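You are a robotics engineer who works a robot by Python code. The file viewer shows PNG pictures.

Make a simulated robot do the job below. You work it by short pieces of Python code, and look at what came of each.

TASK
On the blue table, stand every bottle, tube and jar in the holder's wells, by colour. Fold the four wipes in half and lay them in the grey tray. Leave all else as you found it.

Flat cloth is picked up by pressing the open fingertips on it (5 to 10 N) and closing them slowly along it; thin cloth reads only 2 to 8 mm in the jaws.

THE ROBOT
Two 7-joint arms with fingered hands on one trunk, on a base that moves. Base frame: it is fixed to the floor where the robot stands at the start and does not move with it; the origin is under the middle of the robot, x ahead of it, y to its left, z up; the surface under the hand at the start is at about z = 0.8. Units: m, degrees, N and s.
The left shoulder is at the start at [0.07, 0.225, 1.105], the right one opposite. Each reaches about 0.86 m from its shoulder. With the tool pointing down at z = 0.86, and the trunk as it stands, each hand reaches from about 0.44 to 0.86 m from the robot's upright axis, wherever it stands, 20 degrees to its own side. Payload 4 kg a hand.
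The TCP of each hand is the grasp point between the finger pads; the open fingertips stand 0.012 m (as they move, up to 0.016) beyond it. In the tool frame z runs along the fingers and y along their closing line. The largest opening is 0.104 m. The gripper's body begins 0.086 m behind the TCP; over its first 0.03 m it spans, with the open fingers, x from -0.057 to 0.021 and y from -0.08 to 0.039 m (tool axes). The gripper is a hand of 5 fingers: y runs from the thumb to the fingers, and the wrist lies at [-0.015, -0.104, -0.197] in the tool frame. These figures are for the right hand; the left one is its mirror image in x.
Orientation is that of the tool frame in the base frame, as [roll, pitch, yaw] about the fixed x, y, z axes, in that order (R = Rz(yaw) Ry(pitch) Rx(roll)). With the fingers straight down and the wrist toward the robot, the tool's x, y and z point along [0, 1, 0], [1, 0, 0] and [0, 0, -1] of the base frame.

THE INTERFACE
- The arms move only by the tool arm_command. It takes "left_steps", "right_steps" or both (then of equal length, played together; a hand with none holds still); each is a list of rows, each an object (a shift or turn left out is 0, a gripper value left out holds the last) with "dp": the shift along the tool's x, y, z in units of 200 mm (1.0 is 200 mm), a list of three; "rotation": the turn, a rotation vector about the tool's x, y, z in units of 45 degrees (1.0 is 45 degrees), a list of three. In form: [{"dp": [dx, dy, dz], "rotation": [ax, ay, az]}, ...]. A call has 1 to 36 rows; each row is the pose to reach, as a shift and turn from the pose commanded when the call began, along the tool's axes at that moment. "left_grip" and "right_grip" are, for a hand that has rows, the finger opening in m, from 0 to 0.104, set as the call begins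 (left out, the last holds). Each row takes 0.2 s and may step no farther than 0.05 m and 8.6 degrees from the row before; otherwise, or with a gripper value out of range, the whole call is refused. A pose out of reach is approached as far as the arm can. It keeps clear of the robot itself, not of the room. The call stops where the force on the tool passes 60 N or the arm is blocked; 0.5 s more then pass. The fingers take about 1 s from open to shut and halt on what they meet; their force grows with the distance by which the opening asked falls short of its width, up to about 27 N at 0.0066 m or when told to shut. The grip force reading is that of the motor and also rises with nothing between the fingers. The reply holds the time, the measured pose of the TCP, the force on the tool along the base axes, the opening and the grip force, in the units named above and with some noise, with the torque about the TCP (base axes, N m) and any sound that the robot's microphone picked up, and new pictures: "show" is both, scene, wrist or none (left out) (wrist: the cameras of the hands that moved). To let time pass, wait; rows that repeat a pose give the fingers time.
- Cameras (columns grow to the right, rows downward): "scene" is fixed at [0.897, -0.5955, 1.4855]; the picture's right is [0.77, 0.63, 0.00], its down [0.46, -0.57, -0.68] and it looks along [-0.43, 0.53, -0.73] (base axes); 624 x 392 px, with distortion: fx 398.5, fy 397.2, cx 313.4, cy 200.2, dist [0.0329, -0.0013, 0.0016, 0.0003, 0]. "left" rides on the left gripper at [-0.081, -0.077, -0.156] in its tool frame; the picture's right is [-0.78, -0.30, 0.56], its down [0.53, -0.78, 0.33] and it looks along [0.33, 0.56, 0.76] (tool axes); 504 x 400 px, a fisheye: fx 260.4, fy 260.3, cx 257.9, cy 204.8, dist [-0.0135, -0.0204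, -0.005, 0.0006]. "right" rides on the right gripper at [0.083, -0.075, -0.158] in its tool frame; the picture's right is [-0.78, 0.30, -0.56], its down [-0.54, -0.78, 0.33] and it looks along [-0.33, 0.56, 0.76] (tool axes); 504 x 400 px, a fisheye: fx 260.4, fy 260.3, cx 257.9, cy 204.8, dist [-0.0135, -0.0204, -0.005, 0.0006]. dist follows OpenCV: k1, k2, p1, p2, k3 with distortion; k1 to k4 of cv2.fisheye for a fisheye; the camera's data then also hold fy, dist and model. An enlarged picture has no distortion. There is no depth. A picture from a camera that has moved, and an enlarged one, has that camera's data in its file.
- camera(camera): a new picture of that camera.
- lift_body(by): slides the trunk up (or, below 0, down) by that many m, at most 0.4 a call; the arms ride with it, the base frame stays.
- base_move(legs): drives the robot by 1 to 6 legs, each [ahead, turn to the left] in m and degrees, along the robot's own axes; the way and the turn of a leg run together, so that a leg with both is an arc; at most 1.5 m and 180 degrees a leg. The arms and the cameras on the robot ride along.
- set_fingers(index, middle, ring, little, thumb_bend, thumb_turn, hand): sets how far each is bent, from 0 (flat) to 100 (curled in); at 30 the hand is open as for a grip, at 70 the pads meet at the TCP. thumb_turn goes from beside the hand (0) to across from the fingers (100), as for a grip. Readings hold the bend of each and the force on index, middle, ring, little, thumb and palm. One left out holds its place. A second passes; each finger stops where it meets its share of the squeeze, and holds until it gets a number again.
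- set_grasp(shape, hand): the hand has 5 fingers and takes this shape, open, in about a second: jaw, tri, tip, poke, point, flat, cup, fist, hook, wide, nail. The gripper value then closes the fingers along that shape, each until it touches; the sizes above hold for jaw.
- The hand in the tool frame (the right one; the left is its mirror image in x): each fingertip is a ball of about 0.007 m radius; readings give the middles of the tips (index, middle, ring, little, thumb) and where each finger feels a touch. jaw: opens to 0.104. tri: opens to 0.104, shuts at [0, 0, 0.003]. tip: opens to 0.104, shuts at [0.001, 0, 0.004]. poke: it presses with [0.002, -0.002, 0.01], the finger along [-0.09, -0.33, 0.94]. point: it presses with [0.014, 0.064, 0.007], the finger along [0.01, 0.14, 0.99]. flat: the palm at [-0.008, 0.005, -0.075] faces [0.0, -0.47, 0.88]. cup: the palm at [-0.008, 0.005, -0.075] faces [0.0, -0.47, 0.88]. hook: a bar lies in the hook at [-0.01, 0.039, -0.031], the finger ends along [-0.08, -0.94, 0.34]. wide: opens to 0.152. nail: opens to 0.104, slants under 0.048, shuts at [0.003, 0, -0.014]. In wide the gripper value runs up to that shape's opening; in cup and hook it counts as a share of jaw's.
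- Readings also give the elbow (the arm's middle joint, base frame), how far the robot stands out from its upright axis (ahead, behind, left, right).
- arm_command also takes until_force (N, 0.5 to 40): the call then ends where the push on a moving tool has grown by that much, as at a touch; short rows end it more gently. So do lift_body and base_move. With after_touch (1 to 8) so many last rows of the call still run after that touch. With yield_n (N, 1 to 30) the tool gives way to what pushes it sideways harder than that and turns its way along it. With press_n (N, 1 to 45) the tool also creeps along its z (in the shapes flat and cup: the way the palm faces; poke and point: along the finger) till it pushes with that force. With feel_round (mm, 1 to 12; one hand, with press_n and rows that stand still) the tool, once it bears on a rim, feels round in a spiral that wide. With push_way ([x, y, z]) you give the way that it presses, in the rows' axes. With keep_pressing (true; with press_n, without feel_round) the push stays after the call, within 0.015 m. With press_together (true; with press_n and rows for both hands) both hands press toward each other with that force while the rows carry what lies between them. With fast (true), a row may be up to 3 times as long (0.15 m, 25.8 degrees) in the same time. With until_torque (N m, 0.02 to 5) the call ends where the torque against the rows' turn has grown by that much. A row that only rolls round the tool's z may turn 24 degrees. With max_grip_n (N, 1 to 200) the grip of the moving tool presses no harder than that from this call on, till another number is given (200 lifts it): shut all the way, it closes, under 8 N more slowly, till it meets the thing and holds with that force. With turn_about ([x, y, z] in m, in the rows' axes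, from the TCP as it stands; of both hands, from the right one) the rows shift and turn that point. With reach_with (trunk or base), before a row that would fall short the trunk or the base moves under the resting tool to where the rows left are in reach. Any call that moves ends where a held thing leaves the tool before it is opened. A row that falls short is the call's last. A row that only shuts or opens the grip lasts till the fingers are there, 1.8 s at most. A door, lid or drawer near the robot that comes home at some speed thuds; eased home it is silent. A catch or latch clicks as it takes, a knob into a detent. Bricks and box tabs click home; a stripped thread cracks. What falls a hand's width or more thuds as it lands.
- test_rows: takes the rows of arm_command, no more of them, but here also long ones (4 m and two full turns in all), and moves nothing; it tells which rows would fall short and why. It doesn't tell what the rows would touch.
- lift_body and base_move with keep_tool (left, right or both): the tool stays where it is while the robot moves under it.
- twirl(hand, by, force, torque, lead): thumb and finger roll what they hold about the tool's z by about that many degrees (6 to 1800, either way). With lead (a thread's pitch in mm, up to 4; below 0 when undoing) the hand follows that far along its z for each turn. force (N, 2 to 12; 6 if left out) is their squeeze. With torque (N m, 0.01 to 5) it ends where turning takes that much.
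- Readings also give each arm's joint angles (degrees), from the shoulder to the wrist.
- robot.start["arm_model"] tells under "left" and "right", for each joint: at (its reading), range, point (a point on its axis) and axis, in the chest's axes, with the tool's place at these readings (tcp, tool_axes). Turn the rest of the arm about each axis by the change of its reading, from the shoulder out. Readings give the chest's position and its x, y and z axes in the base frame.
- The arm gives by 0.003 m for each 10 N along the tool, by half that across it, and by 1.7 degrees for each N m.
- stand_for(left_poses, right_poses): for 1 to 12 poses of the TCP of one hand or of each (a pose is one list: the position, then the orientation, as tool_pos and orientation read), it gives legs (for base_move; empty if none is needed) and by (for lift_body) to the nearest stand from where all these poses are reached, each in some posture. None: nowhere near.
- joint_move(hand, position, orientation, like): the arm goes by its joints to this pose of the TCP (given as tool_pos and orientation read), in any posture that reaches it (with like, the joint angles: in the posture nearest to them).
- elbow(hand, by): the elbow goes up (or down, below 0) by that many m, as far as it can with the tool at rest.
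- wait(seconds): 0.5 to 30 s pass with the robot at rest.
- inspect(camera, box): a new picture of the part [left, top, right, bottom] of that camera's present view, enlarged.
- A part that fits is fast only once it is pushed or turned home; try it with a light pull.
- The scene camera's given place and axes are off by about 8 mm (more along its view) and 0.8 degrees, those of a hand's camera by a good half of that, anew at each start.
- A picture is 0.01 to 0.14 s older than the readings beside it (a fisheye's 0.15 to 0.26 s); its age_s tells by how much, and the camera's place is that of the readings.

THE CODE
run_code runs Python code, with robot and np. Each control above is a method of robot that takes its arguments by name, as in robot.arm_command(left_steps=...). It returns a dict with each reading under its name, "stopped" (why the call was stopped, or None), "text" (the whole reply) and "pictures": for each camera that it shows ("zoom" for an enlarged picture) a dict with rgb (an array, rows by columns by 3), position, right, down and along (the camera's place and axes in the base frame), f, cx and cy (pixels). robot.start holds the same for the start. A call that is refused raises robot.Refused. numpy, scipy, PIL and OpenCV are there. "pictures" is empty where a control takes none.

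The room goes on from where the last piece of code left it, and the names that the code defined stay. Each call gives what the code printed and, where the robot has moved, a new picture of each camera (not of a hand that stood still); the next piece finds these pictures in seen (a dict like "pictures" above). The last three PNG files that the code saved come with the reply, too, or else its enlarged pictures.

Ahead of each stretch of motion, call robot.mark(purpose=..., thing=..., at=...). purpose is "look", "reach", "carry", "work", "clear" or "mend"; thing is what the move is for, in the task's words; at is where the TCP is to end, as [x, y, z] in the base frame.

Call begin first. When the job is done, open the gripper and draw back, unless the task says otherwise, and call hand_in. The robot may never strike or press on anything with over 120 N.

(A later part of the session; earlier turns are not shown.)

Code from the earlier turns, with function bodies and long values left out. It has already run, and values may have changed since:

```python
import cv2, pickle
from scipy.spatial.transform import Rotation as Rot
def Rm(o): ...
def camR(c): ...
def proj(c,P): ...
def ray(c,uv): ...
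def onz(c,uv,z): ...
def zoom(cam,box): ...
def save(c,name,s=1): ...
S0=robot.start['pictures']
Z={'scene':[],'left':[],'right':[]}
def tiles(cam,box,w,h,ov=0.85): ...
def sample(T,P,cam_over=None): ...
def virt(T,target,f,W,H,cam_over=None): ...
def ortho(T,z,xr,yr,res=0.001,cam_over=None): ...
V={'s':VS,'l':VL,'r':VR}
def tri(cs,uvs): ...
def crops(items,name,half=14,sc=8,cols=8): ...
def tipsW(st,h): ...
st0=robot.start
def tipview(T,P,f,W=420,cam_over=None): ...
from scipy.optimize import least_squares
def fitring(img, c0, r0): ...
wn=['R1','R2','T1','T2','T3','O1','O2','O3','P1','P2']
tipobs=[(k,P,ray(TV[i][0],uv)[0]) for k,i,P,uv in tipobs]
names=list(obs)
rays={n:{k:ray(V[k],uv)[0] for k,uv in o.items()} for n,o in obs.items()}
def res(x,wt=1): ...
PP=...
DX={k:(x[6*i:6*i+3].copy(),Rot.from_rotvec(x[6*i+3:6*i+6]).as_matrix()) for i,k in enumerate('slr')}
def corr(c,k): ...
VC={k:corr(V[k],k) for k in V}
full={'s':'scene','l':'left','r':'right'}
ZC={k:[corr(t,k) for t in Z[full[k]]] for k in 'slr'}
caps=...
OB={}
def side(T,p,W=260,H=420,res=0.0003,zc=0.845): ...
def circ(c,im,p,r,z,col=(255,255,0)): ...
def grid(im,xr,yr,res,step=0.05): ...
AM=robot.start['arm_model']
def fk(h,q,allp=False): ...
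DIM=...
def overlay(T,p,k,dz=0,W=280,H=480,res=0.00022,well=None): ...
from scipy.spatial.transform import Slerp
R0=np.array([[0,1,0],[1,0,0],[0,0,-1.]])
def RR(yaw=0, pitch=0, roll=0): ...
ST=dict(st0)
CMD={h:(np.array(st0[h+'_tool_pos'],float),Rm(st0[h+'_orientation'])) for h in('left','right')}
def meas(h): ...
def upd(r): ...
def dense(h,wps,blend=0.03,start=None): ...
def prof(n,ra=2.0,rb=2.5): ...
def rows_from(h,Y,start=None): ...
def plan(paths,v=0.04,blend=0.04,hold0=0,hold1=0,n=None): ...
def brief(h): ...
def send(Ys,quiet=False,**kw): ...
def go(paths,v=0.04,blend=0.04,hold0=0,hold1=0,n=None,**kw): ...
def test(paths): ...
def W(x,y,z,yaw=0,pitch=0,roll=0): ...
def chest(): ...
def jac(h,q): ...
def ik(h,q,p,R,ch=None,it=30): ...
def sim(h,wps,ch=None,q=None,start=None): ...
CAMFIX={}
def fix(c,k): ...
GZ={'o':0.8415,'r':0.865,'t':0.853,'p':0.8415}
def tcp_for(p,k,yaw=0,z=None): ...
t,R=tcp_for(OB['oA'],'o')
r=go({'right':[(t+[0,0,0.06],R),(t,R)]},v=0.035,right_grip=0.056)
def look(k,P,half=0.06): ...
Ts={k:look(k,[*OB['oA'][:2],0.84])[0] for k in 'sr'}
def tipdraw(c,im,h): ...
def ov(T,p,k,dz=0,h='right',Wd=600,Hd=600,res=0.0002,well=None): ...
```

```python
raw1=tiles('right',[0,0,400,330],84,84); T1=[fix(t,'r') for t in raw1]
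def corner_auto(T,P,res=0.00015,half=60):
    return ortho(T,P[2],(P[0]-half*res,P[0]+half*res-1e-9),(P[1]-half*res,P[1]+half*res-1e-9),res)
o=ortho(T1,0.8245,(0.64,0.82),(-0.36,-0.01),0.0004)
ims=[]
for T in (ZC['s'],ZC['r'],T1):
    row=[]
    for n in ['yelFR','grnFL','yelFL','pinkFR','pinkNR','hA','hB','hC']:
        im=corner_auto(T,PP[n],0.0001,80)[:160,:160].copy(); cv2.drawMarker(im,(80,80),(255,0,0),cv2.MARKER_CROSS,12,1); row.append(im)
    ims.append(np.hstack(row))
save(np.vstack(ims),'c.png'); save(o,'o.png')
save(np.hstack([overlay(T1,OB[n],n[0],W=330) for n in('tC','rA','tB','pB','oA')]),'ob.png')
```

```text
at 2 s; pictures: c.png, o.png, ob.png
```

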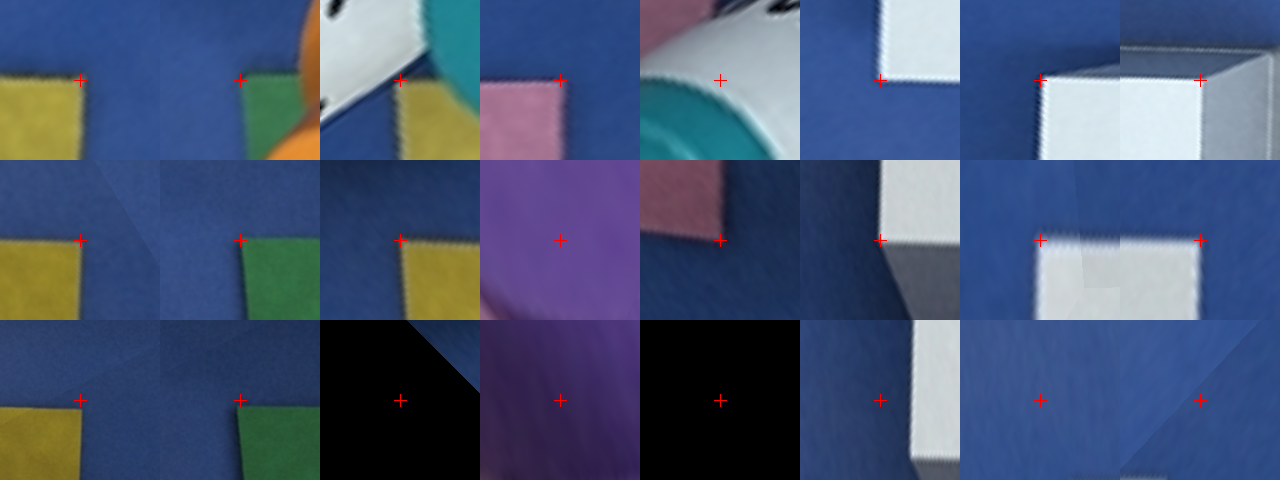

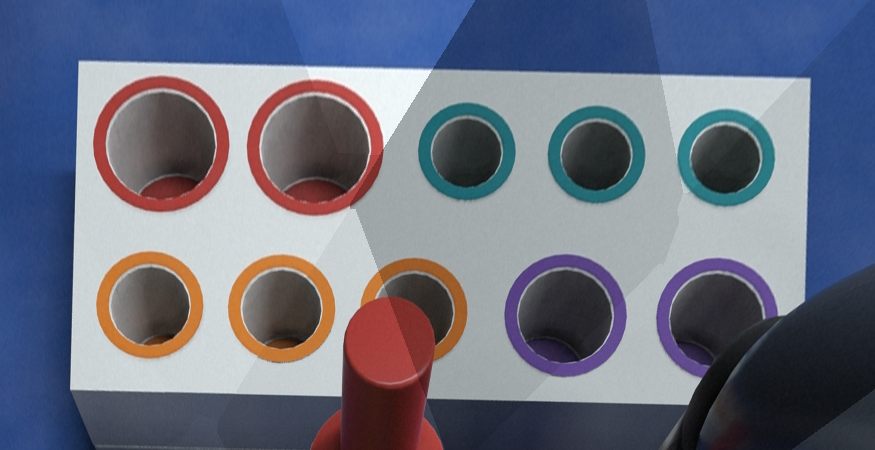

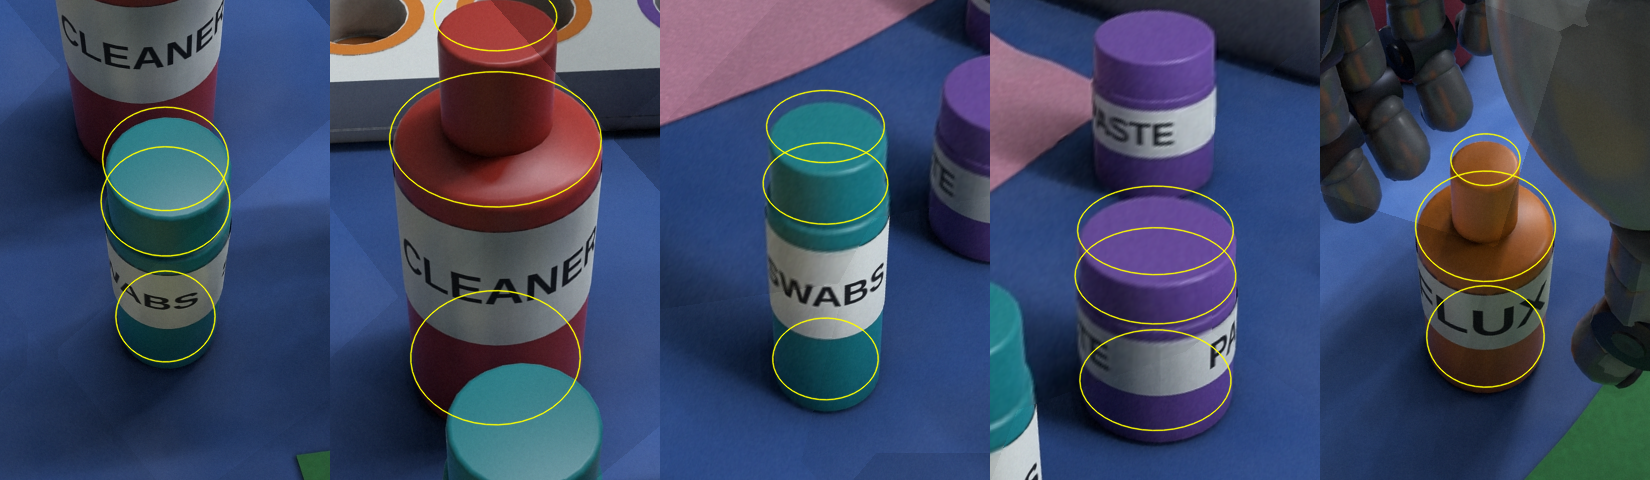

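```python
VIEWS=[]
def addview(k,rawcam,dirs_cam,tips=()):
    VIEWS.append(dict(k=k,pos=np.array(rawcam['position'],float),R=camR(rawcam),obs=dirs_cam,tips=list(tips)))
for k in 'slr':
    Rc=camR(S0[full[k]])
    addview(k,S0[full[k]],{n:Rc@rays[n][k] for n in names if k in rays[n]},[(p,Rc@d) for kk,p,d in tipobs if kk==k])
def dcam(T,P):
    q=camR(T[0])@(np.array(P)-T[0]['position']); return q/np.linalg.norm(q)
def ringobs(T,which,res=0.0003,mins=70):
    out={}
    for n in which:
        p=PP[n]; r0=(DIM[n[0].lower()]['r']+0.0066)/res; hw=130
        im=ortho(T,p[2],(p[0]-hw*res,p[0]+hw*res),(p[1]-hw*res,p[1]+hw*res),res)
        best=None
        for dx,dy in [(0,0),(8,0),(-8,0),(0,8),(0,-8),(8,8),(-8,8),(8,-8),(-8,-8),(0,16),(8,16),(-8,16)]:
            try: c,r,m=fitring(im,(hw+dx,hw+dy),r0)
            except Exception: continue
            if abs(r-r0)<3 and (best is None or m>best[2]): best=(c,r,m)
            if best is not None and best[2]>=118: break
        if best is None or best[2]<mins: print(n,'none',end=' | '); continue
        c,r,m=best; P=p+np.array([-(c[1]-hw)*res,-(c[0]-hw)*res,0]); out[n]=dcam(T,P); print(n,((P-p)[:2]*1000).round(1),'r %.1f'%(r*res*1000),m,end=' | ')
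    print(); return out
ob1=ringobs(T1,['R1','R2','T1','T2','T3','O1','O2','P1','P2'])
ob1['yelFR']=dcam(T1,PP['yelFR']+[-0.0009,-0.0001,0]); ob1['grnFL']=dcam(T1,PP['grnFL']+[-0.0006,0.0003,0]); ob1['hA']=dcam(T1,PP['hA']+[-0.0056,-0.0031,0])
addview('r',raw1[0],ob1)
def BA(verbose=True):
    global PP,CAMFIX,ZT,ZH
    nm=list(PP); nv=len(VIEWS)
    def camof(x,i,v):
        j='slr'.index(v['k']); a=x[6*j:6*j+6]; b=x[20+6*i:26+6*i]
        return v['pos']+v['R'].T@a[:3]+b[:3], Rot.from_rotvec(b[3:]).as_matrix()@v['R'].T@Rot.from_rotvec(a[3:]).as_matrix()
    def res(x):
        P=dict(zip(nm,x[20+6*nv:].reshape(-1,3))); r=[]
        for j,k in enumerate('slr'):
            sp,sa=(0.006,np.radians(0.55)) if k=='s' else (0.003,np.radians(0.3))
            r+=[x[6*j:6*j+3]/sp,x[6*j+3:6*j+6]/sa]
        for i,v in enumerate(VIEWS):
            b=x[20+6*i:26+6*i]; s=(1e-5,1e-5) if v['k']=='s' else (0.0004,np.radians(0.07)); r+=[b[:3]/s[0],b[3:]/s[1]]
            c,M=camof(x,i,v)
            if v['obs']:
                D=np.array(list(v['obs'].values()))@M.T; Q=np.array([P[n] for n in v['obs']])-c
                r.append(np.cross(D,Q).ravel()/0.0003)
            for p,d in v['tips']: r.append(np.cross(M@d,p-c)/0.0015)
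        r.append(np.array([(P[n][2]-x[19])/0.0003 if (n[0]=='h' or n in wn) else (P[n][2]-x[18])/0.001 for n in nm]))
        return np.concatenate(r)
    f=least_squares(res,np.r_[np.zeros(18),0.801,0.8245,np.zeros(6*nv),np.array([PP[n] for n in nm]).ravel()],x_scale=0.001)
    x=f.x; old=PP; PP=dict(zip(nm,x[20+6*nv:].reshape(-1,3))); ZT,ZH=x[18:20]
    for j,k in enumerate('slr'): CAMFIX[k]=(x[6*j:6*j+3].copy(),Rot.from_rotvec(x[6*j+3:6*j+6]).as_matrix())
    print('cost',round(f.cost,1),'z',x[18:20])
    if verbose:
        for j,k in enumerate('slr'): print(k,(x[6*j:6*j+3]*1000).round(1),np.degrees(x[6*j+3:6*j+6]).round(2))
        print('view noise',[((x[20+6*i:23+6*i]*1000).round(1),np.degrees(x[23+6*i:26+6*i]).round(2)) for i in range(1,nv)])
    for n in ['R1','T3','O1','P2','yelFR']: print(n,PP[n],'moved',((PP[n]-old[n])*1000).round(1))
def fix(c,k):
    Rc=camR(c); d=dict(c); d['position']=c['position']+Rc.T@CAMFIX[k][0]; M=(Rc.T@CAMFIX[k][1]).T
    d['right'],d['down'],d['along']=M; return d
BA()
```

```text
R1 [-7.5 -2.2] r 27.0 120 | R2 [-7.4 -0.8] r 27.0 120 | T1 [-7.4  0.4] r 19.3 120 | T2 [-7.3  1.6] r 19.3 120 | T3 [-7.2  2.8] r 19.2 120 | O1 [-6.1 -2.2] r 21.3 120 | O2 [-6.1 -1.1] r 21.4 120 | P1 [-6.   1.4] r 24.2 120 | P2 [-5.8  2.7] r 24.1 88 | 
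cost 27.5 z [0.8001 0.8227]
s [ 2.4  4.8 -9.4] [-0.12  0.23  0.23]
l [-1.9 -2.4  3.4] [0.55 0.16 0.25]
r [-2.1  0.  -6.2] [-0.02 -0.08 -0.01]
view noise [(array([ 0.1,  0. , -0. ]), array([-0.01, -0.01, -0.03])), (array([ 0.1, -0. , -0.8]), array([-0.02,  0.1 , -0.03])), (array([-0.2,  0.1,  0.8]), array([ 0.02, -0.1 ,  0.03]))]
R1 [ 0.7715 -0.0721  0.8227] moved [ 1.3  0.1 -1.7]
T3 [ 0.7656 -0.3042  0.8228] moved [ 1.2 -1.2 -1.7]
O1 [ 0.7053 -0.0674  0.8228] moved [ 1.   0.1 -1.7]
P2 [ 0.6993 -0.3005  0.8228] moved [ 0.9 -1.1 -1.7]
yelFR [ 0.4629 -0.1584  0.7998] moved [-0.4 -0.2 -1.9]
at 2 s; pictures: none, as the robot has not moved
```

```python
def refix():
    global VC,ZC,OB
    for k in 'slr':
        Rc=camR(S0[full[k]]); DX[k]=(Rc.T@CAMFIX[k][0],Rc.T@CAMFIX[k][1]@Rc)
    VC={k:corr(V[k],k) for k in V}; ZC={k:[corr(t,k) for t in Z[full[k]]] for k in 'slr'}
    for n,o in caps.items(): OB[n],e=tri([VC[k] for k in o],list(o.values()))
    OB['rB']=onz(VC['s'],(617,728),0.898)[0]; OB['oB']=onz(VC['s'],(406,753),0.867)[0]; OB['oC']=onz(VC['s'],(687,976),0.867)[0]
refix(); print(OB)
DIM={'t':dict(r=0.013,rc=0.0117,top=0.8725,sh=0.857),'p':dict(r=0.018,rc=0.017,top=0.844,sh=0.832),'r':dict(r=0.021,rc=0.011,top=0.898,sh=0.870),'o':dict(r=0.015,rc=0.0068,top=0.867,sh=0.8465)}
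robot.mark(purpose='reach',thing='orange bottle',at=CMD['right'][0].tolist())
def still(h,n=1): return np.tile(np.r_[CMD[h][0],0,0,0],(n,1))
r=send({'right':still('right')},right_grip=0.018,max_grip_n=12)
print(ST['right_fingertips'],ST['time'])
def ov(T,p,k,dz=0,h='right',Wd=600,Hd=600,res=0.0002,well=None):
    c=side(T,p,W=Wd,H=Hd,res=res,zc=0.83+dz); im=c['rgb'].copy(); d=DIM[k]
    circ(c,im,p,d['r'],0.8008+dz); circ(c,im,p,d['r'],d['sh']+dz); circ(c,im,p,d['rc'],d['top']+dz); tipdraw(c,im,h)
    if well is not None: circ(c,im,well,d['r']+0.0068,ZH,(0,255,0))
    return im
Ts={k:look(k,[*OB['oA'][:2],0.84])[0] for k in 'lr'}
save(np.hstack([ov(Ts[k],OB['oA'],'o') for k in 'r']),'g.png')
```

```text
{'tA': array([0.5062, 0.0513, 0.8727]), 'tB': array([ 0.5301, -0.0153,  0.8726]), 'tC': array([ 0.509 , -0.1521,  0.8738]), 'pA': array([0.6837, 0.0559, 0.8448]), 'pB': array([ 0.6022, -0.0054,  0.844 ]), 'rA': array([ 0.577 , -0.1548,  0.8986]), 'oA': array([ 0.5003, -0.2289,  0.8676]), 'rB': array([ 0.5974, -0.3006,  0.898 ]), 'oB': array([ 0.4998, -0.3507,  0.867 ]), 'oC': array([ 0.6886, -0.3783,  0.867 ])}
right p [ 0.4994 -0.2252  0.8417] err mm [0.3 0.4 0.2] rot err [ 0.   0.1 -0.1] F [1.0, 1.6, 0.4] open 0.0224 gf 12.1 ff [6.6, 3.3, 0.0, 0.0, 10.2, 0.0] elbow [0.213, -0.468, 0.932]
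  >> ["right joints allow a turn about the tool's z of: [110.0, -220.0]"]
[[0.0058, 0.0172, 0.0045], [-0.0108, 0.0174, 0.0043], [-0.0274, 0.011, 0.0], [-0.0436, 0.0139, -0.0121], [-0.0002, -0.0196, 0.0023]] 3.2
fail 516.5718431879162 147.46049822889705 516 is not a number from 0 to 504
at 3 s; pictures: scene, right, g.png
```

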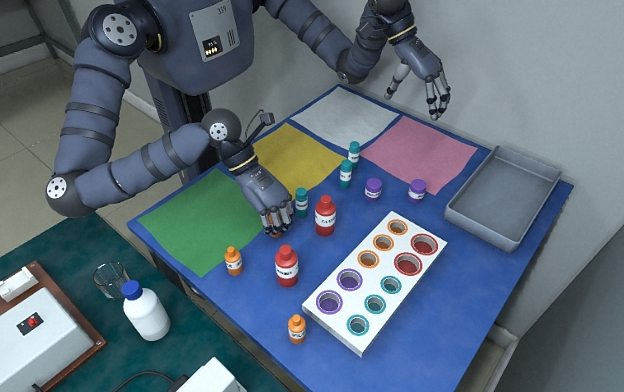

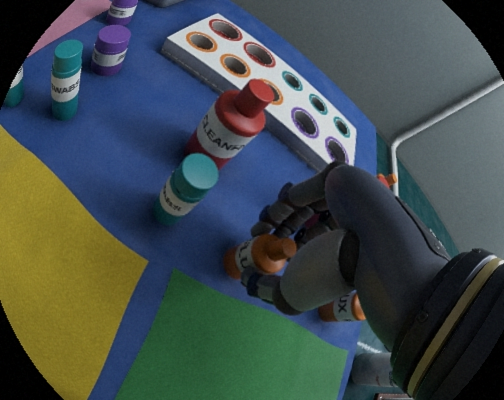

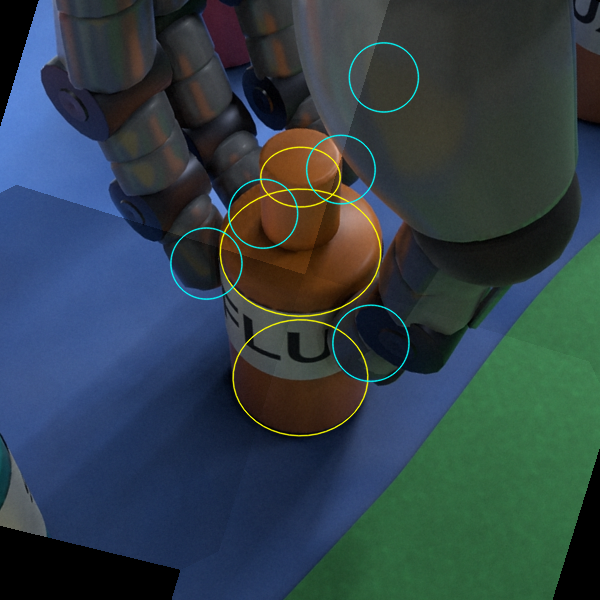

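```python
HUE={'o':13,'r':178,'t':92,'p':132}
def cmask(img,k):
    hsv=cv2.cvtColor(img,cv2.COLOR_RGB2HSV).astype(np.float32); H,S,Vv=hsv[...,0],hsv[...,1],hsv[...,2]
    dh=np.abs((H-HUE[k]+90)%180-90); w={'o':13,'r':14,'t':10,'p':11}[k]; s0={'o':95,'r':100,'t':120,'p':75}[k]
    sg=lambda x:1/(1+np.exp(-np.clip(x,-20,20)))
    return cv2.GaussianBlur((sg((w-dh)/1.5)*sg((S-s0)/10)*sg((Vv-22)/4)).astype(np.float32),(0,0),1.0)
GEO={'o':dict(r=0.015,l0=0.021,l1=0.044,rc=0.0068,h=0.0675,c0=0.056),'r':dict(r=0.021,l0=0.031,l1=0.066,rc=0.011,h=0.0985,c0=0.082),
     't':dict(r=0.013,l0=0.027,l1=0.054,rc=0.012,h=0.073,c0=0.060),'p':dict(r=0.018,l0=0.014,l1=0.029,rc=0.017,h=0.0445,c0=0.034)}
def contours(x,g,c):
    b=np.array(x[:3]); a=np.array([x[3],x[4],1.]); a/=np.linalg.norm(a)
    w=c['position']-(b+a*g['h']/2); w=w-a*(w@a); dist=np.linalg.norm(w); w/=dist; s=np.cross(a,w); P=[];Q=[];tag=[]
    def add(p,q,t): P.append(p);Q.append(q);tag.append(t)   # q: a point on the side that is NOT container colour
    for an in np.radians(np.arange(-70,71,7)):
        e=w*np.cos(an)+s*np.sin(an)
        add(b+a*0.0006+e*(g['r']-0.0003),b-a*0.001+e*(g['r']-0.0003),0)
        add(b+a*g['l0']+e*(g['r']+.0003),b+a*(g['l0']+.001)+e*(g['r']+.0003),1)
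        add(b+a*g['l1']+e*(g['r']+.0003),b+a*(g['l1']-.001)+e*(g['r']+.0003),2)
        add(b+a*g['h']-e*g['rc'],b+a*(g['h']+.001)-e*g['rc'],3)
    for sg in(1,-1):
        for r,zs,t in((g['r'],np.linspace(0.003,g['l0']-0.002,9),4),(g['rc'],np.linspace(g['c0']+.002,g['h']-0.002,6),5)):
            ca=r/dist; e=w*ca+sg*s*np.sqrt(1-ca*ca)
            for z in zs: add(b+a*z+e*r,b+a*z+e*(r+.001),t)
    return np.array(P),np.array(Q),np.array(tag)
def fitobj(Tl,k,x0,free=(0,1,2,3,4),prior=(0.005,0.005,0.002,0.08,0.08),res=0.0002,geo=(),draw=True,searches=(22,12,6,4),Wd=420):
    g=dict(GEO[k]); x0=np.array(x0,float); cs=[]
    for T in Tl:
        P=x0[:3]+[0,0,g['h']/2]; c=virt(T,P,np.linalg.norm(P-T[0]['position'])/res,Wd,560); c['m']=cmask(c['rgb'],k); cs.append(c)
    x=x0.copy(); free=list(free)
    for sr in searches:
        M=[]
        for c in cs:
            P,Q,tag=contours(x,g,c); u=proj(c,P); d=proj(c,Q)-u; d/=np.linalg.norm(d,axis=1)[:,None]
            # true contour normal for the arcs
            nrm=d.copy()
            for t in range(4):
                i=np.where(tag==t)[0]; tg=np.gradient(u[i],axis=0); nn=np.c_[-tg[:,1],tg[:,0]]; nn/=np.linalg.norm(nn,axis=1)[:,None]; nrm[i]=nn*np.sign((nn*d[i]).sum(1))[:,None]
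            tt=np.arange(-sr-4,sr+4.01,0.5); S=cv2.remap(c['m'],(u[:,0:1]+nrm[:,0:1]*tt).astype(np.float32),(u[:,1:2]+nrm[:,1:2]*tt).astype(np.float32),cv2.INTER_LINEAR)
            G=S[:,:-12]-S[:,12:]; ok=G.max(1)>0.55; off=np.zeros(len(u))
            for j in np.where(ok)[0]:
                i=np.argmax(G[j]*np.exp(-(tt[6:-6]/sr)**2*0.3)); seg=S[j,i:i+13]; dg=np.clip(seg[:-1]-seg[1:],0,None); off[j]=((tt[i:i+12]+.25)*dg).sum()/dg.sum()
            M.append((u+nrm*off[:,None],nrm,ok))
        def rs(p):
            xx=x.copy(); xx[free]=p[:len(free)]; gg=dict(g); gg.update(zip(geo,p[len(free):])); r=[]
            for c,(m,nrm,ok) in zip(cs,M): r.append((((proj(c,contours(xx,gg,c)[0])-m)*nrm).sum(1))[ok]/max(1,sr/6))
            return np.concatenate(r+[((xx-x0)/prior)[free]])
        f=least_squares(rs,np.r_[x[free],[g[n] for n in geo]],loss='cauchy',x_scale=0.001); x[free]=f.x[:len(free)]; g.update(zip(geo,f.x[len(free):]))
    ims=[]
    for c,(m,nrm,ok) in zip(cs,M):
        im=c['rgb'].copy(); u=proj(c,contours(x,g,c)[0]); e=np.abs(((u-m)*nrm).sum(1))
        for uu,o,ee in zip(u,ok,e): cv2.circle(im,(int(uu[0]*16),int(uu[1]*16)),24,(0,255,0) if o and ee<2 else (255,255,0),-1,cv2.LINE_AA,4)
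        ims.append(im)
    return x,g,np.hstack(ims),[int(ok.sum()) for m,n_,ok in M]
T1=[fix(t,'r') for t in raw1]
ims=[]
for n in('oA','rA','tC','pB'):
    x_,g,im,m=fitobj([ZC['s'],ZC['r'],T1],n[0],[*OB[n][:2],0.8,0,0],free=(0,1),geo=('l0','l1','h','rc','r'),Wd=280); print(n,x_,{a:round(b,4) for a,b in g.items()},m); ims.append(im); GEO[n[0]]=g
save(np.vstack([np.hstack(ims[:2]),np.hstack(ims[2:])]),'f.png')
x_,g,im,m=fitobj([Ts['r']],'o',[*OB['oA'][:2],0.8005,0,0],prior=(.005,.005,.0007,.1,.1)); print(x_,m); save(im,'g.png')
```

```text
oA [ 0.4998 -0.2281  0.8     0.      0.    ] {'r': np.float64(0.0145), 'l0': np.float64(0.0207), 'l1': np.float64(0.0437), 'rc': np.float64(0.009), 'h': np.float64(0.065), 'c0': 0.056} [95, 66, 82]
rA [ 0.5763 -0.1545  0.8     0.      0.    ] {'r': np.float64(0.0202), 'l0': np.float64(0.0319), 'l1': np.float64(0.0663), 'rc': np.float64(0.0112), 'h': np.float64(0.0974), 'c0': 0.082} [97, 62, 83]
tC [ 0.5078 -0.1519  0.8     0.      0.    ] {'r': np.float64(0.0128), 'l0': np.float64(0.0262), 'l1': np.float64(0.0537), 'rc': np.float64(0.012), 'h': np.float64(0.0726), 'c0': 0.06} [106, 92, 100]
pB [ 0.603  -0.0052  0.8     0.      0.    ] {'r': np.float64(0.0177), 'l0': np.float64(0.0147), 'l1': np.float64(0.0305), 'rc': np.float64(0.0173), 'h': np.float64(0.0451), 'c0': 0.034} [99, 95, 33]
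[ 0.4997 -0.2285  0.8005  0.0355 -0.0374] [82]
at 3 s; pictures: f.png, g.png
```

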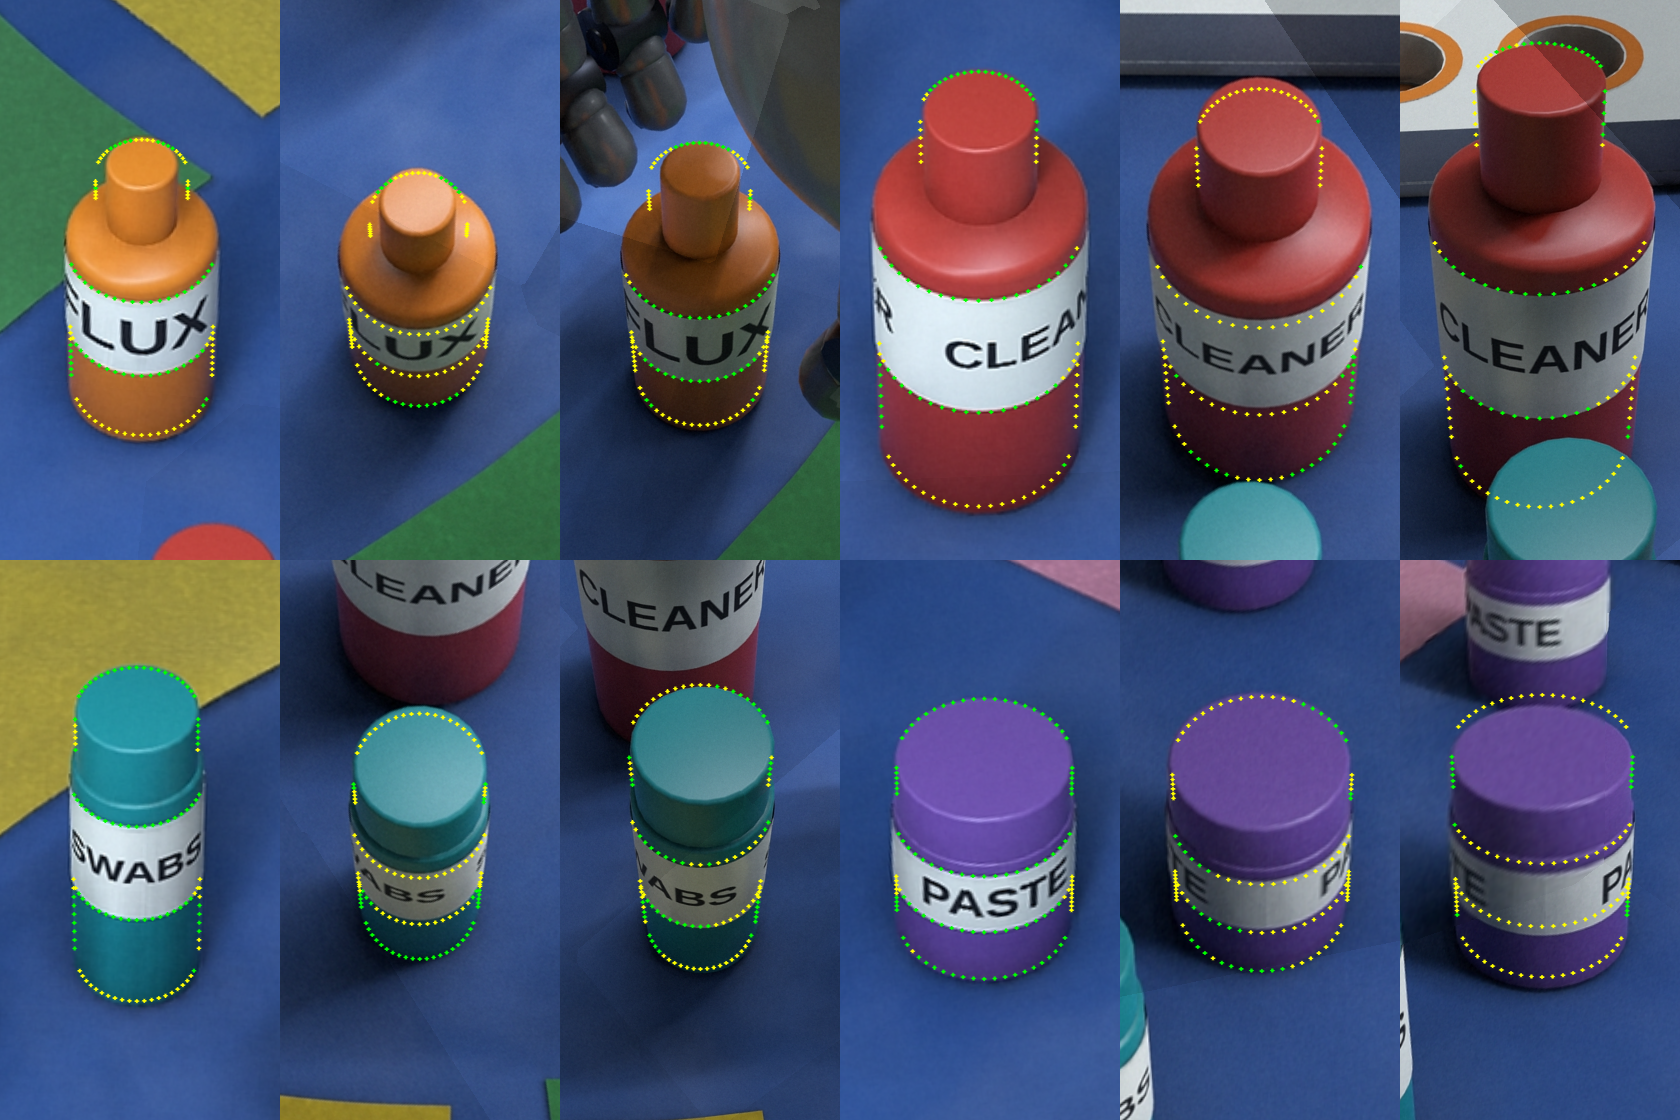

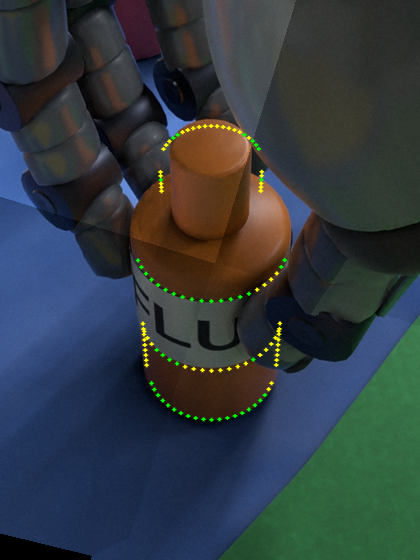

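```python
GEO['o'].update(rc=0.0067,h=0.0675,c0=0.061,r=0.0147); GEO['r'].update(rc=0.0108,r=0.0206,c0=0.086,h=0.098); GEO['t'].update(r=0.0128,rc=0.0119); GEO['p'].update(r=0.0177,rc=0.0171)
ims=[]
for n in('oA','rA','tC','pB'):
    gs=[]
    for T in(ZC['s'],ZC['r'],T1):
        x_,g,im,m=fitobj([T],n[0],[*OB[n][:2],0.8,0,0],free=(0,1),geo=('l0','l1','h'),Wd=280,searches=(14,8,5,4)); gs.append([g[a] for a in('l0','l1','h')]); print(n,x_[:2],np.array(gs[-1]),m); ims.append(im)
    GEO[n[0]].update(zip(('l0','l1','h'),np.median(gs,axis=0)))
save(np.vstack([np.hstack(ims[:6]),np.hstack(ims[6:])]),'f.png')
x_,g,im,m=fitobj([Ts['r']],'o',[*OB['oA'][:2],0.8005,0.03,-0.03],prior=(.005,.005,.0007,.1,.1)); print(x_,m)
p,R=meas('right'); print('in hand',R.T@(x_[:3]-p))
t,R=tcp_for(PP['O1'],'o',z=0.8415+0.031)
robot.mark(purpose='carry',thing='orange bottle',at=(t-[0,0,0.028]).tolist())
p0=CMD['right'][0]
r=go({'right':[p0+[0,0,0.075],p0+[0.025,0.01,0.118],np.r_[t[:2]-[0.06,0.04],0.958],t+[0,0,0.035],(t,R)]},v=0.04,blend=0.05)
```

```text
oA [ 0.5007 -0.2289] [0.0225 0.0455 0.0695] [100]
oA [ 0.5003 -0.2283] [0.0223 0.0461 0.0703] [67]
oA [ 0.4991 -0.2276] [0.0225 0.0453 0.0684] [89]
rA [ 0.5773 -0.1554] [0.0341 0.0685 0.0993] [95]
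rA [ 0.577  -0.1546] [0.034  0.0691 0.1007] [82]
rA [ 0.5777 -0.1552] [0.0303 0.065  0.0965] [84]
tC [ 0.5086 -0.1527] [0.0275 0.055  0.0739] [107]
tC [ 0.508  -0.1519] [0.0278 0.0564 0.0759] [96]
tC [ 0.5068 -0.1521] [0.0275 0.0551 0.0733] [100]
pB [ 0.6031 -0.0057] [0.0151 0.0308 0.0456] [99]
pB [ 0.603  -0.0046] [0.0151 0.0312 0.046 ] [91]
pB [ 0.6003 -0.0071] [0.0151 0.0309 0.0448] [88]
[ 0.4994 -0.2281  0.8023  0.0121 -0.0132] [89]
in hand [-0.0029  0.0001  0.0394]
right p [ 0.7043 -0.0647  0.8731] err mm [-0.1  0.2  0.6] rot err [ 0.   0.1 -0.1] F [1.2, 1.0, 0.5] open 0.0218 gf 12.1 ff [6.6, 3.5, 0.1, 0.0, 10.1, 0.1] elbow [0.373, -0.272, 0.982]
  >> ["right joints allow a turn about the tool's z of: [70.0, -80.0]"]
at 6 s; pictures: scene, right, f.png
```

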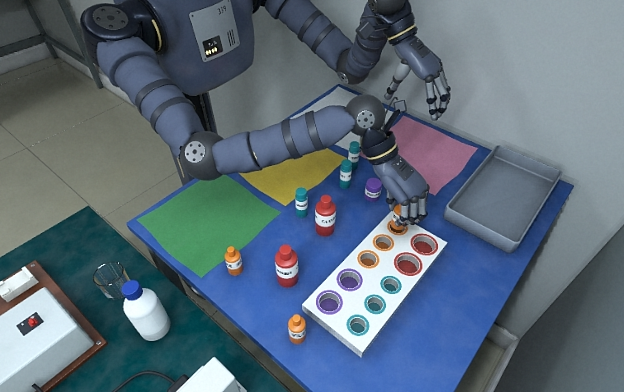

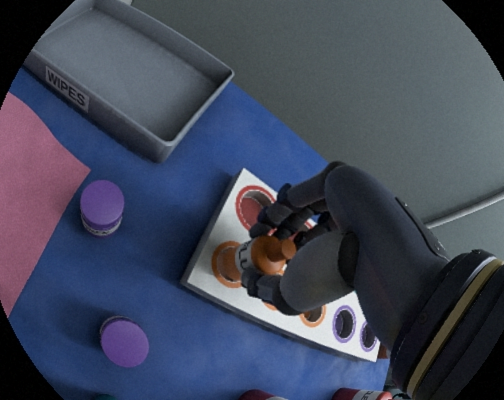

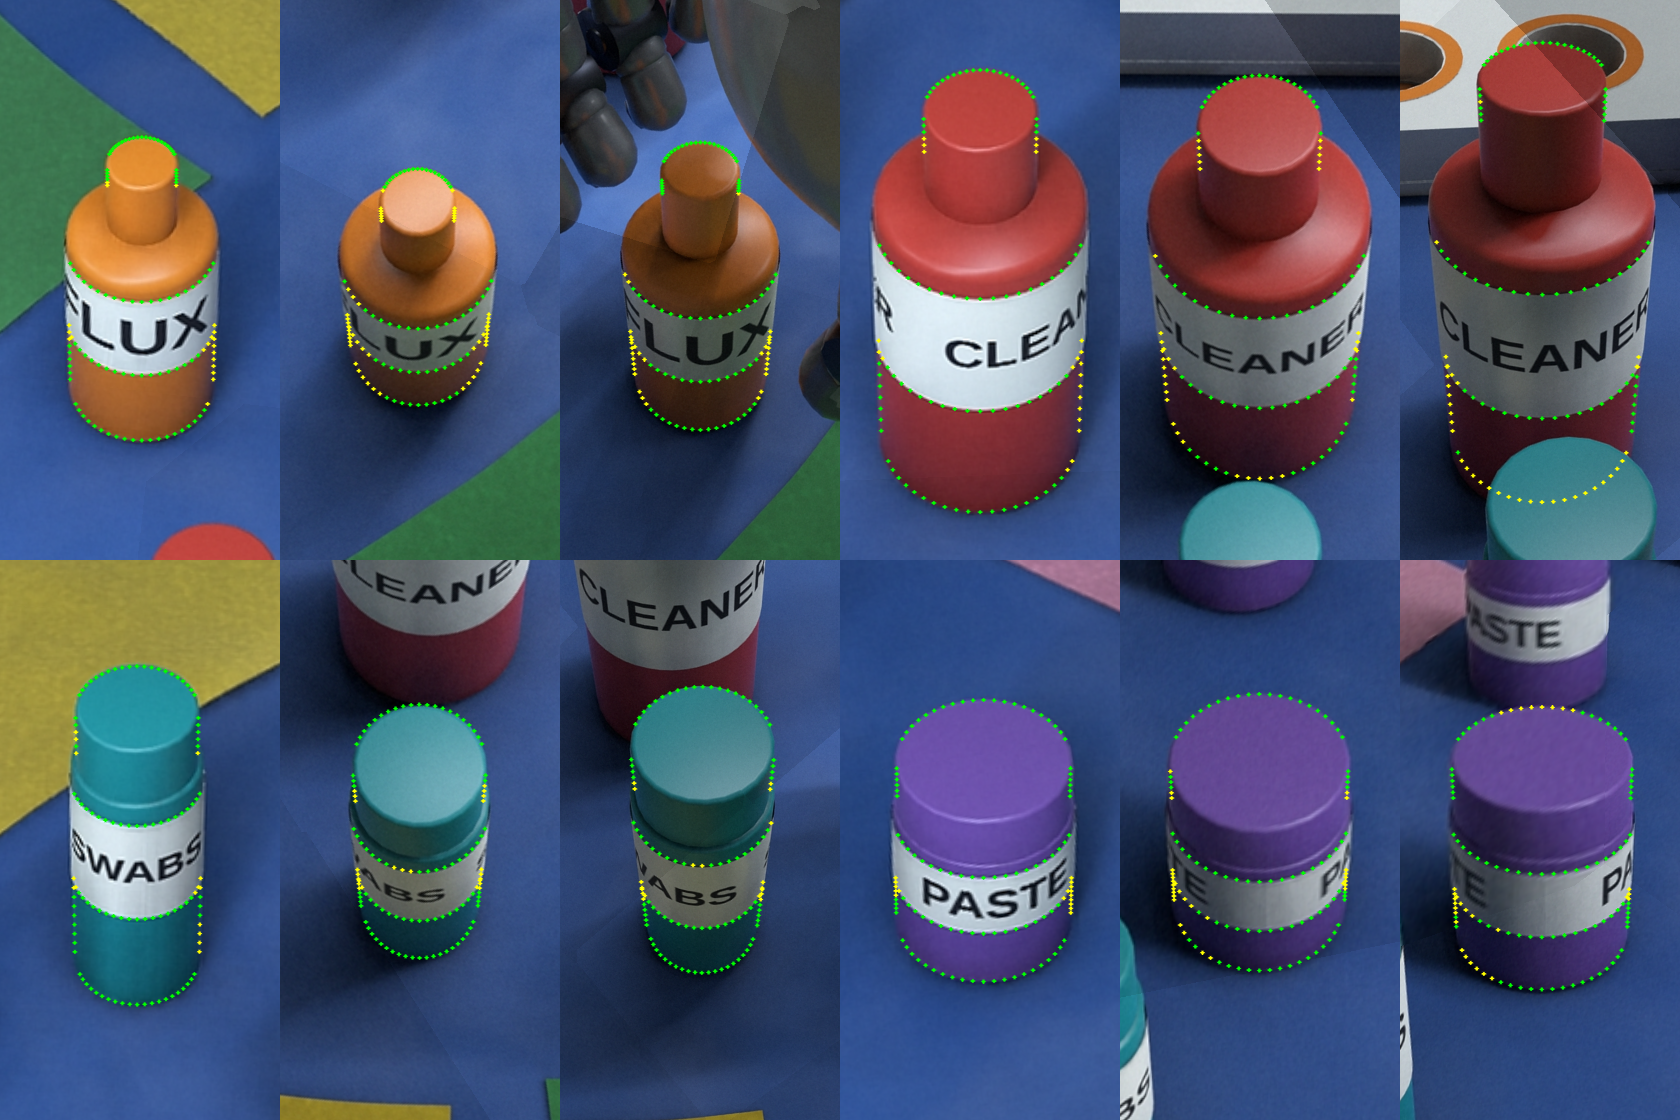

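```python
def shiftT(T,d): return [dict(t,position=t['position']+d) for t in T]
def ringshift(T,which,mins=40):
    ob=ringobs(T,which,mins=mins)
    if not ob: return None,ob
    ds=[]
    for n,d in ob.items():
        w=camR(T[0]).T@d; P=T[0]['position']+w*(PP[n][2]-T[0]['position'][2])/w[2]; ds.append(PP[n]-P)
    return np.array(ds),ob
def hover(well,k,cams='sr',x0=None,near=None,name='g.png'):
    p,R=meas('right'); Tl=[]; raws={}
    if x0 is None: x0=np.r_[p+R@np.array([-0.0025,0.0005,GZ[k]-0.8015]),0,0]
    for c in cams:
        T,raw=look(c,PP[well]+[0,0,0.02],0.075); ds,ob=ringshift(T,[well] if near is None else near.get(c,[well]))
        d=np.zeros(3) if ds is None else ds.mean(0); Tl.append(shiftT(T,d)); raws[c]=(T,raw,d)
    x,g,im,m=fitobj(Tl,k,x0,prior=(.004,.004,.002,.08,.08),searches=(18,10,6,4)); save(im,name)
    print('foot',x[:3],'foot-well mm',((x[:3]-PP[well])*1000).round(1),'tilt deg',np.degrees(x[3:]).round(1),m,'in hand',((R.T@(x[:3]-p))*1000).round(1))
    return x,raws
x,raws=hover('O1','o','srl',near={'s':['O1','O2'],'l':['O1','R1']})
```

```text
O1 [-0.1  0.2] r 22.0 93 | O2 [-0.1  0.1] r 21.9 120 | 
O1 [ 0.9 -1.8] r 22.3 79 | 
O1 [-0.   0.5] r 21.9 87 | R1 [-0.1  0.6] r 27.7 66 | 
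foot [ 0.7032 -0.067   0.8311] foot-well mm [-2.1  0.3  8.3] tilt deg [ 2.  -1.1] [28, 77, 37] in hand [-2.3 -1.  42. ]
at 6 s; pictures: g.png
```

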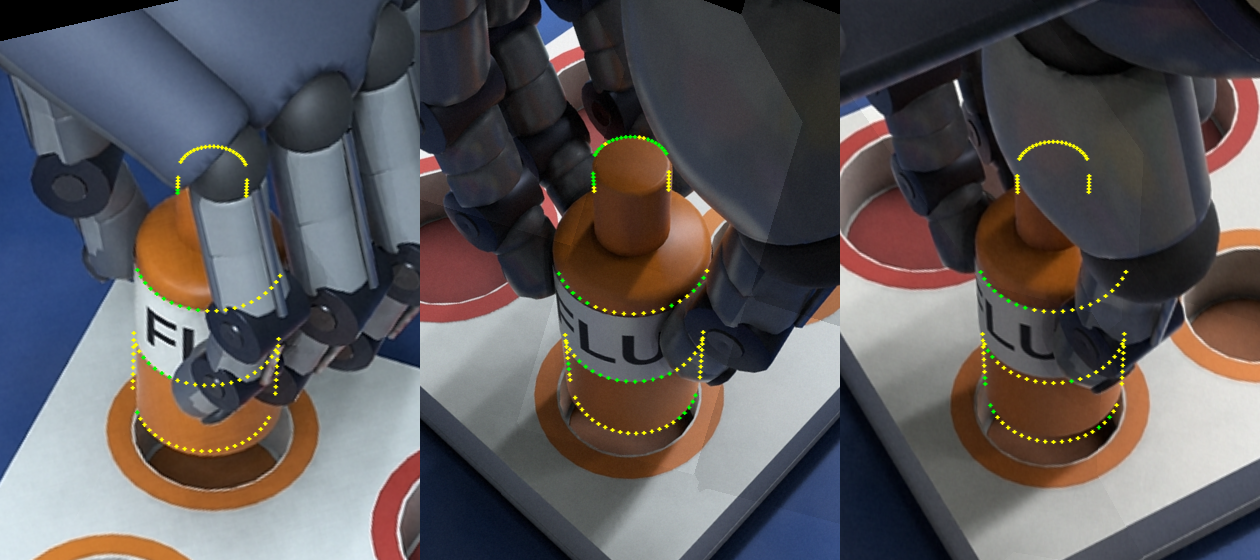

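```python
def refine(Tl,k,x,x0=None,prior=(.004,.004,.002,.08,.08),res=0.0002,Wd=420,searches=(7,5,3)):
    g=GEO[k]; x=np.array(x,float); x0=x.copy() if x0 is None else np.array(x0,float); cs=[]
    for T in Tl:
        P=x[:3]+[0,0,g['h']/2]; c=virt(T,P,np.linalg.norm(P-T[0]['position'])/res,Wd,560); c['m']=cmask(c['rgb'],k)
        c['g']=cv2.GaussianBlur(np.log(c['rgb'].astype(np.float32)+25),(0,0),1.0); cs.append(c)
    for sr in searches:
        M=[]
        for c in cs:
            P,Q,tag=contours(x,g,c); u=proj(c,P); d=proj(c,Q)-u; d/=np.linalg.norm(d,axis=1)[:,None]; nrm=d.copy()
            for t in range(4):
                i=np.where(tag==t)[0]; tg=np.gradient(u[i],axis=0); nn=np.c_[-tg[:,1],tg[:,0]]; nn/=np.linalg.norm(nn,axis=1)[:,None]; nrm[i]=nn*np.sign((nn*d[i]).sum(1))[:,None]
            tt=np.arange(-sr-8,sr+2.01,0.5); tg=np.c_[-nrm[:,1],nrm[:,0]]
            def sm(img): return np.mean([cv2.remap(img,(u[:,0:1]+nrm[:,0:1]*tt+s*tg[:,0:1]).astype(np.float32),(u[:,1:2]+nrm[:,1:2]*tt+s*tg[:,1:2]).astype(np.float32),cv2.INTER_LINEAR) for s in(-2,0,2)],axis=0)
            S=sm(c['m']); Gc=sm(c['g']); G=np.linalg.norm(Gc[:,16:]-Gc[:,8:-8],axis=2)*(S[:,:-16]>0.5)*(S[:,4:-12]>0.3); tc=tt[12:-4]
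            i=np.argmax(G,1); ok=(G.max(1)>0.06)&(i>0)&(i<G.shape[1]-1); M.append((u+nrm*tc[i][:,None],nrm,ok))
        def rs(xx):
            return np.concatenate([(((proj(c,contours(xx,g,c)[0])-m)*nrm).sum(1))[ok]/1.5 for c,(m,nrm,ok) in zip(cs,M)]+[(xx-x0)/prior])
        x=least_squares(rs,x,loss='cauchy',x_scale=0.001).x
    ims=[]
    for c,(m,nrm,ok) in zip(cs,M):
        im=c['rgb'].copy(); u=proj(c,contours(x,g,c)[0]); e=np.abs(((u-m)*nrm).sum(1))
        for uu,o,ee in zip(u,ok,e): cv2.circle(im,(int(uu[0]*16),int(uu[1]*16)),20,(0,255,0) if o and ee<2 else (255,255,0),-1,cv2.LINE_AA,4)
        ims.append(im)
    return x,np.hstack(ims),[int(ok.sum()) for m,n_,ok in M]
for cams in('sr','sl','srl'):
    x2,im,m=refine([shiftT(raws[c][0],raws[c][2]) for c in cams],'o',x); print(cams,((x2[:3]-PP['O1'])*1000).round(1),np.degrees(x2[3:]).round(1),m)
save(im,'g.png')
```

```text
sr [-1.4  0.2  7.7] [ 1.5 -0.8] [36, 85]
sl [-0.8 -0.7  8.1] [ 1.6 -0. ] [42, 52]
srl [-0.7 -0.5  8.1] [ 0.8 -0.2] [45, 52, 46]
at 6 s; pictures: g.png
```

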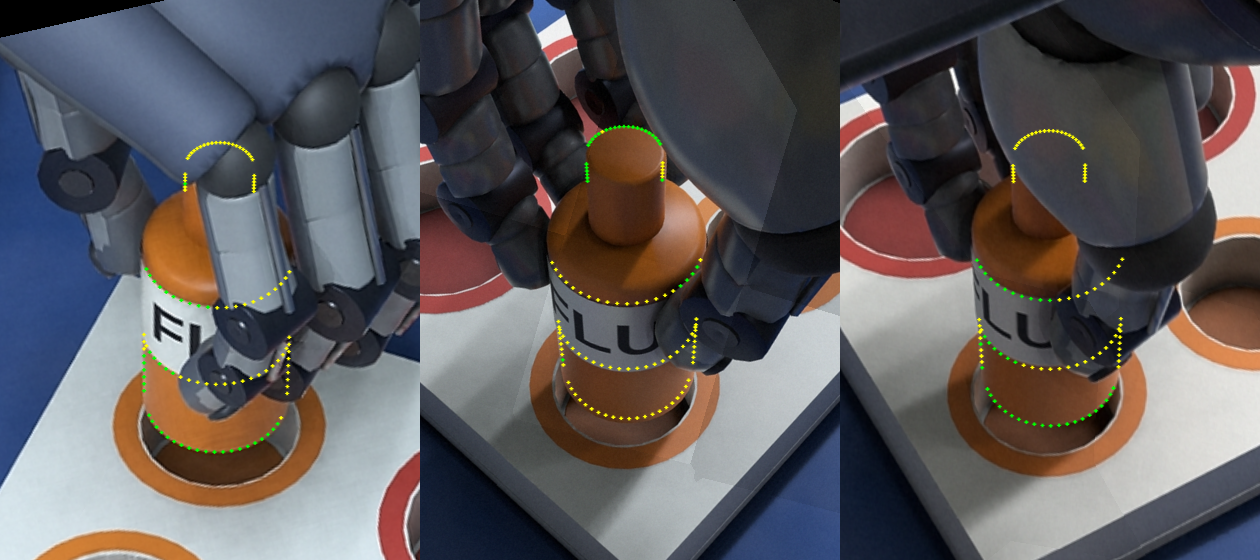

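```python
def insert(dx,dy,down,f=7):
    p0,R=CMD['right']; a=p0+[dx,dy,-0.004]; b=p0+[dx,dy,-down]
    Y=np.array([np.r_[p,0,0,0] for p in [a]+[a+(b-a)*s for s in np.linspace(0,1,6)[1:]]])
    r=send({'right':Y},until_force=f); print('t',ST['time']); return r
r=insert(0.0008,0.0003,0.0275)
T,_=look('s',PP['O1']+[0,0,0.02],0.06); T2,_=look('r',PP['O1']+[0,0,0.02],0.06)
save(np.hstack([side(t,PP['O1'],W=500,H=560,res=0.0002,zc=0.84)['rgb'] for t in(T,T2)]),'g.png')
```

```text
right p [ 0.7055 -0.0646  0.8473] err mm [ 0.3 -0.   2.3] rot err [-0.  -0.1 -0.1] F [1.2, 0.2, 1.6] open 0.0208 gf 12.1 ff [8.0, 5.3, 0.0, 0.1, 10.5, 0.1] elbow [0.368, -0.271, 0.97]
  >> ["right joints allow a turn about the tool's z of: [70.0, -80.0]"]
t 8.0
at 8 s; pictures: scene, right, g.png
```

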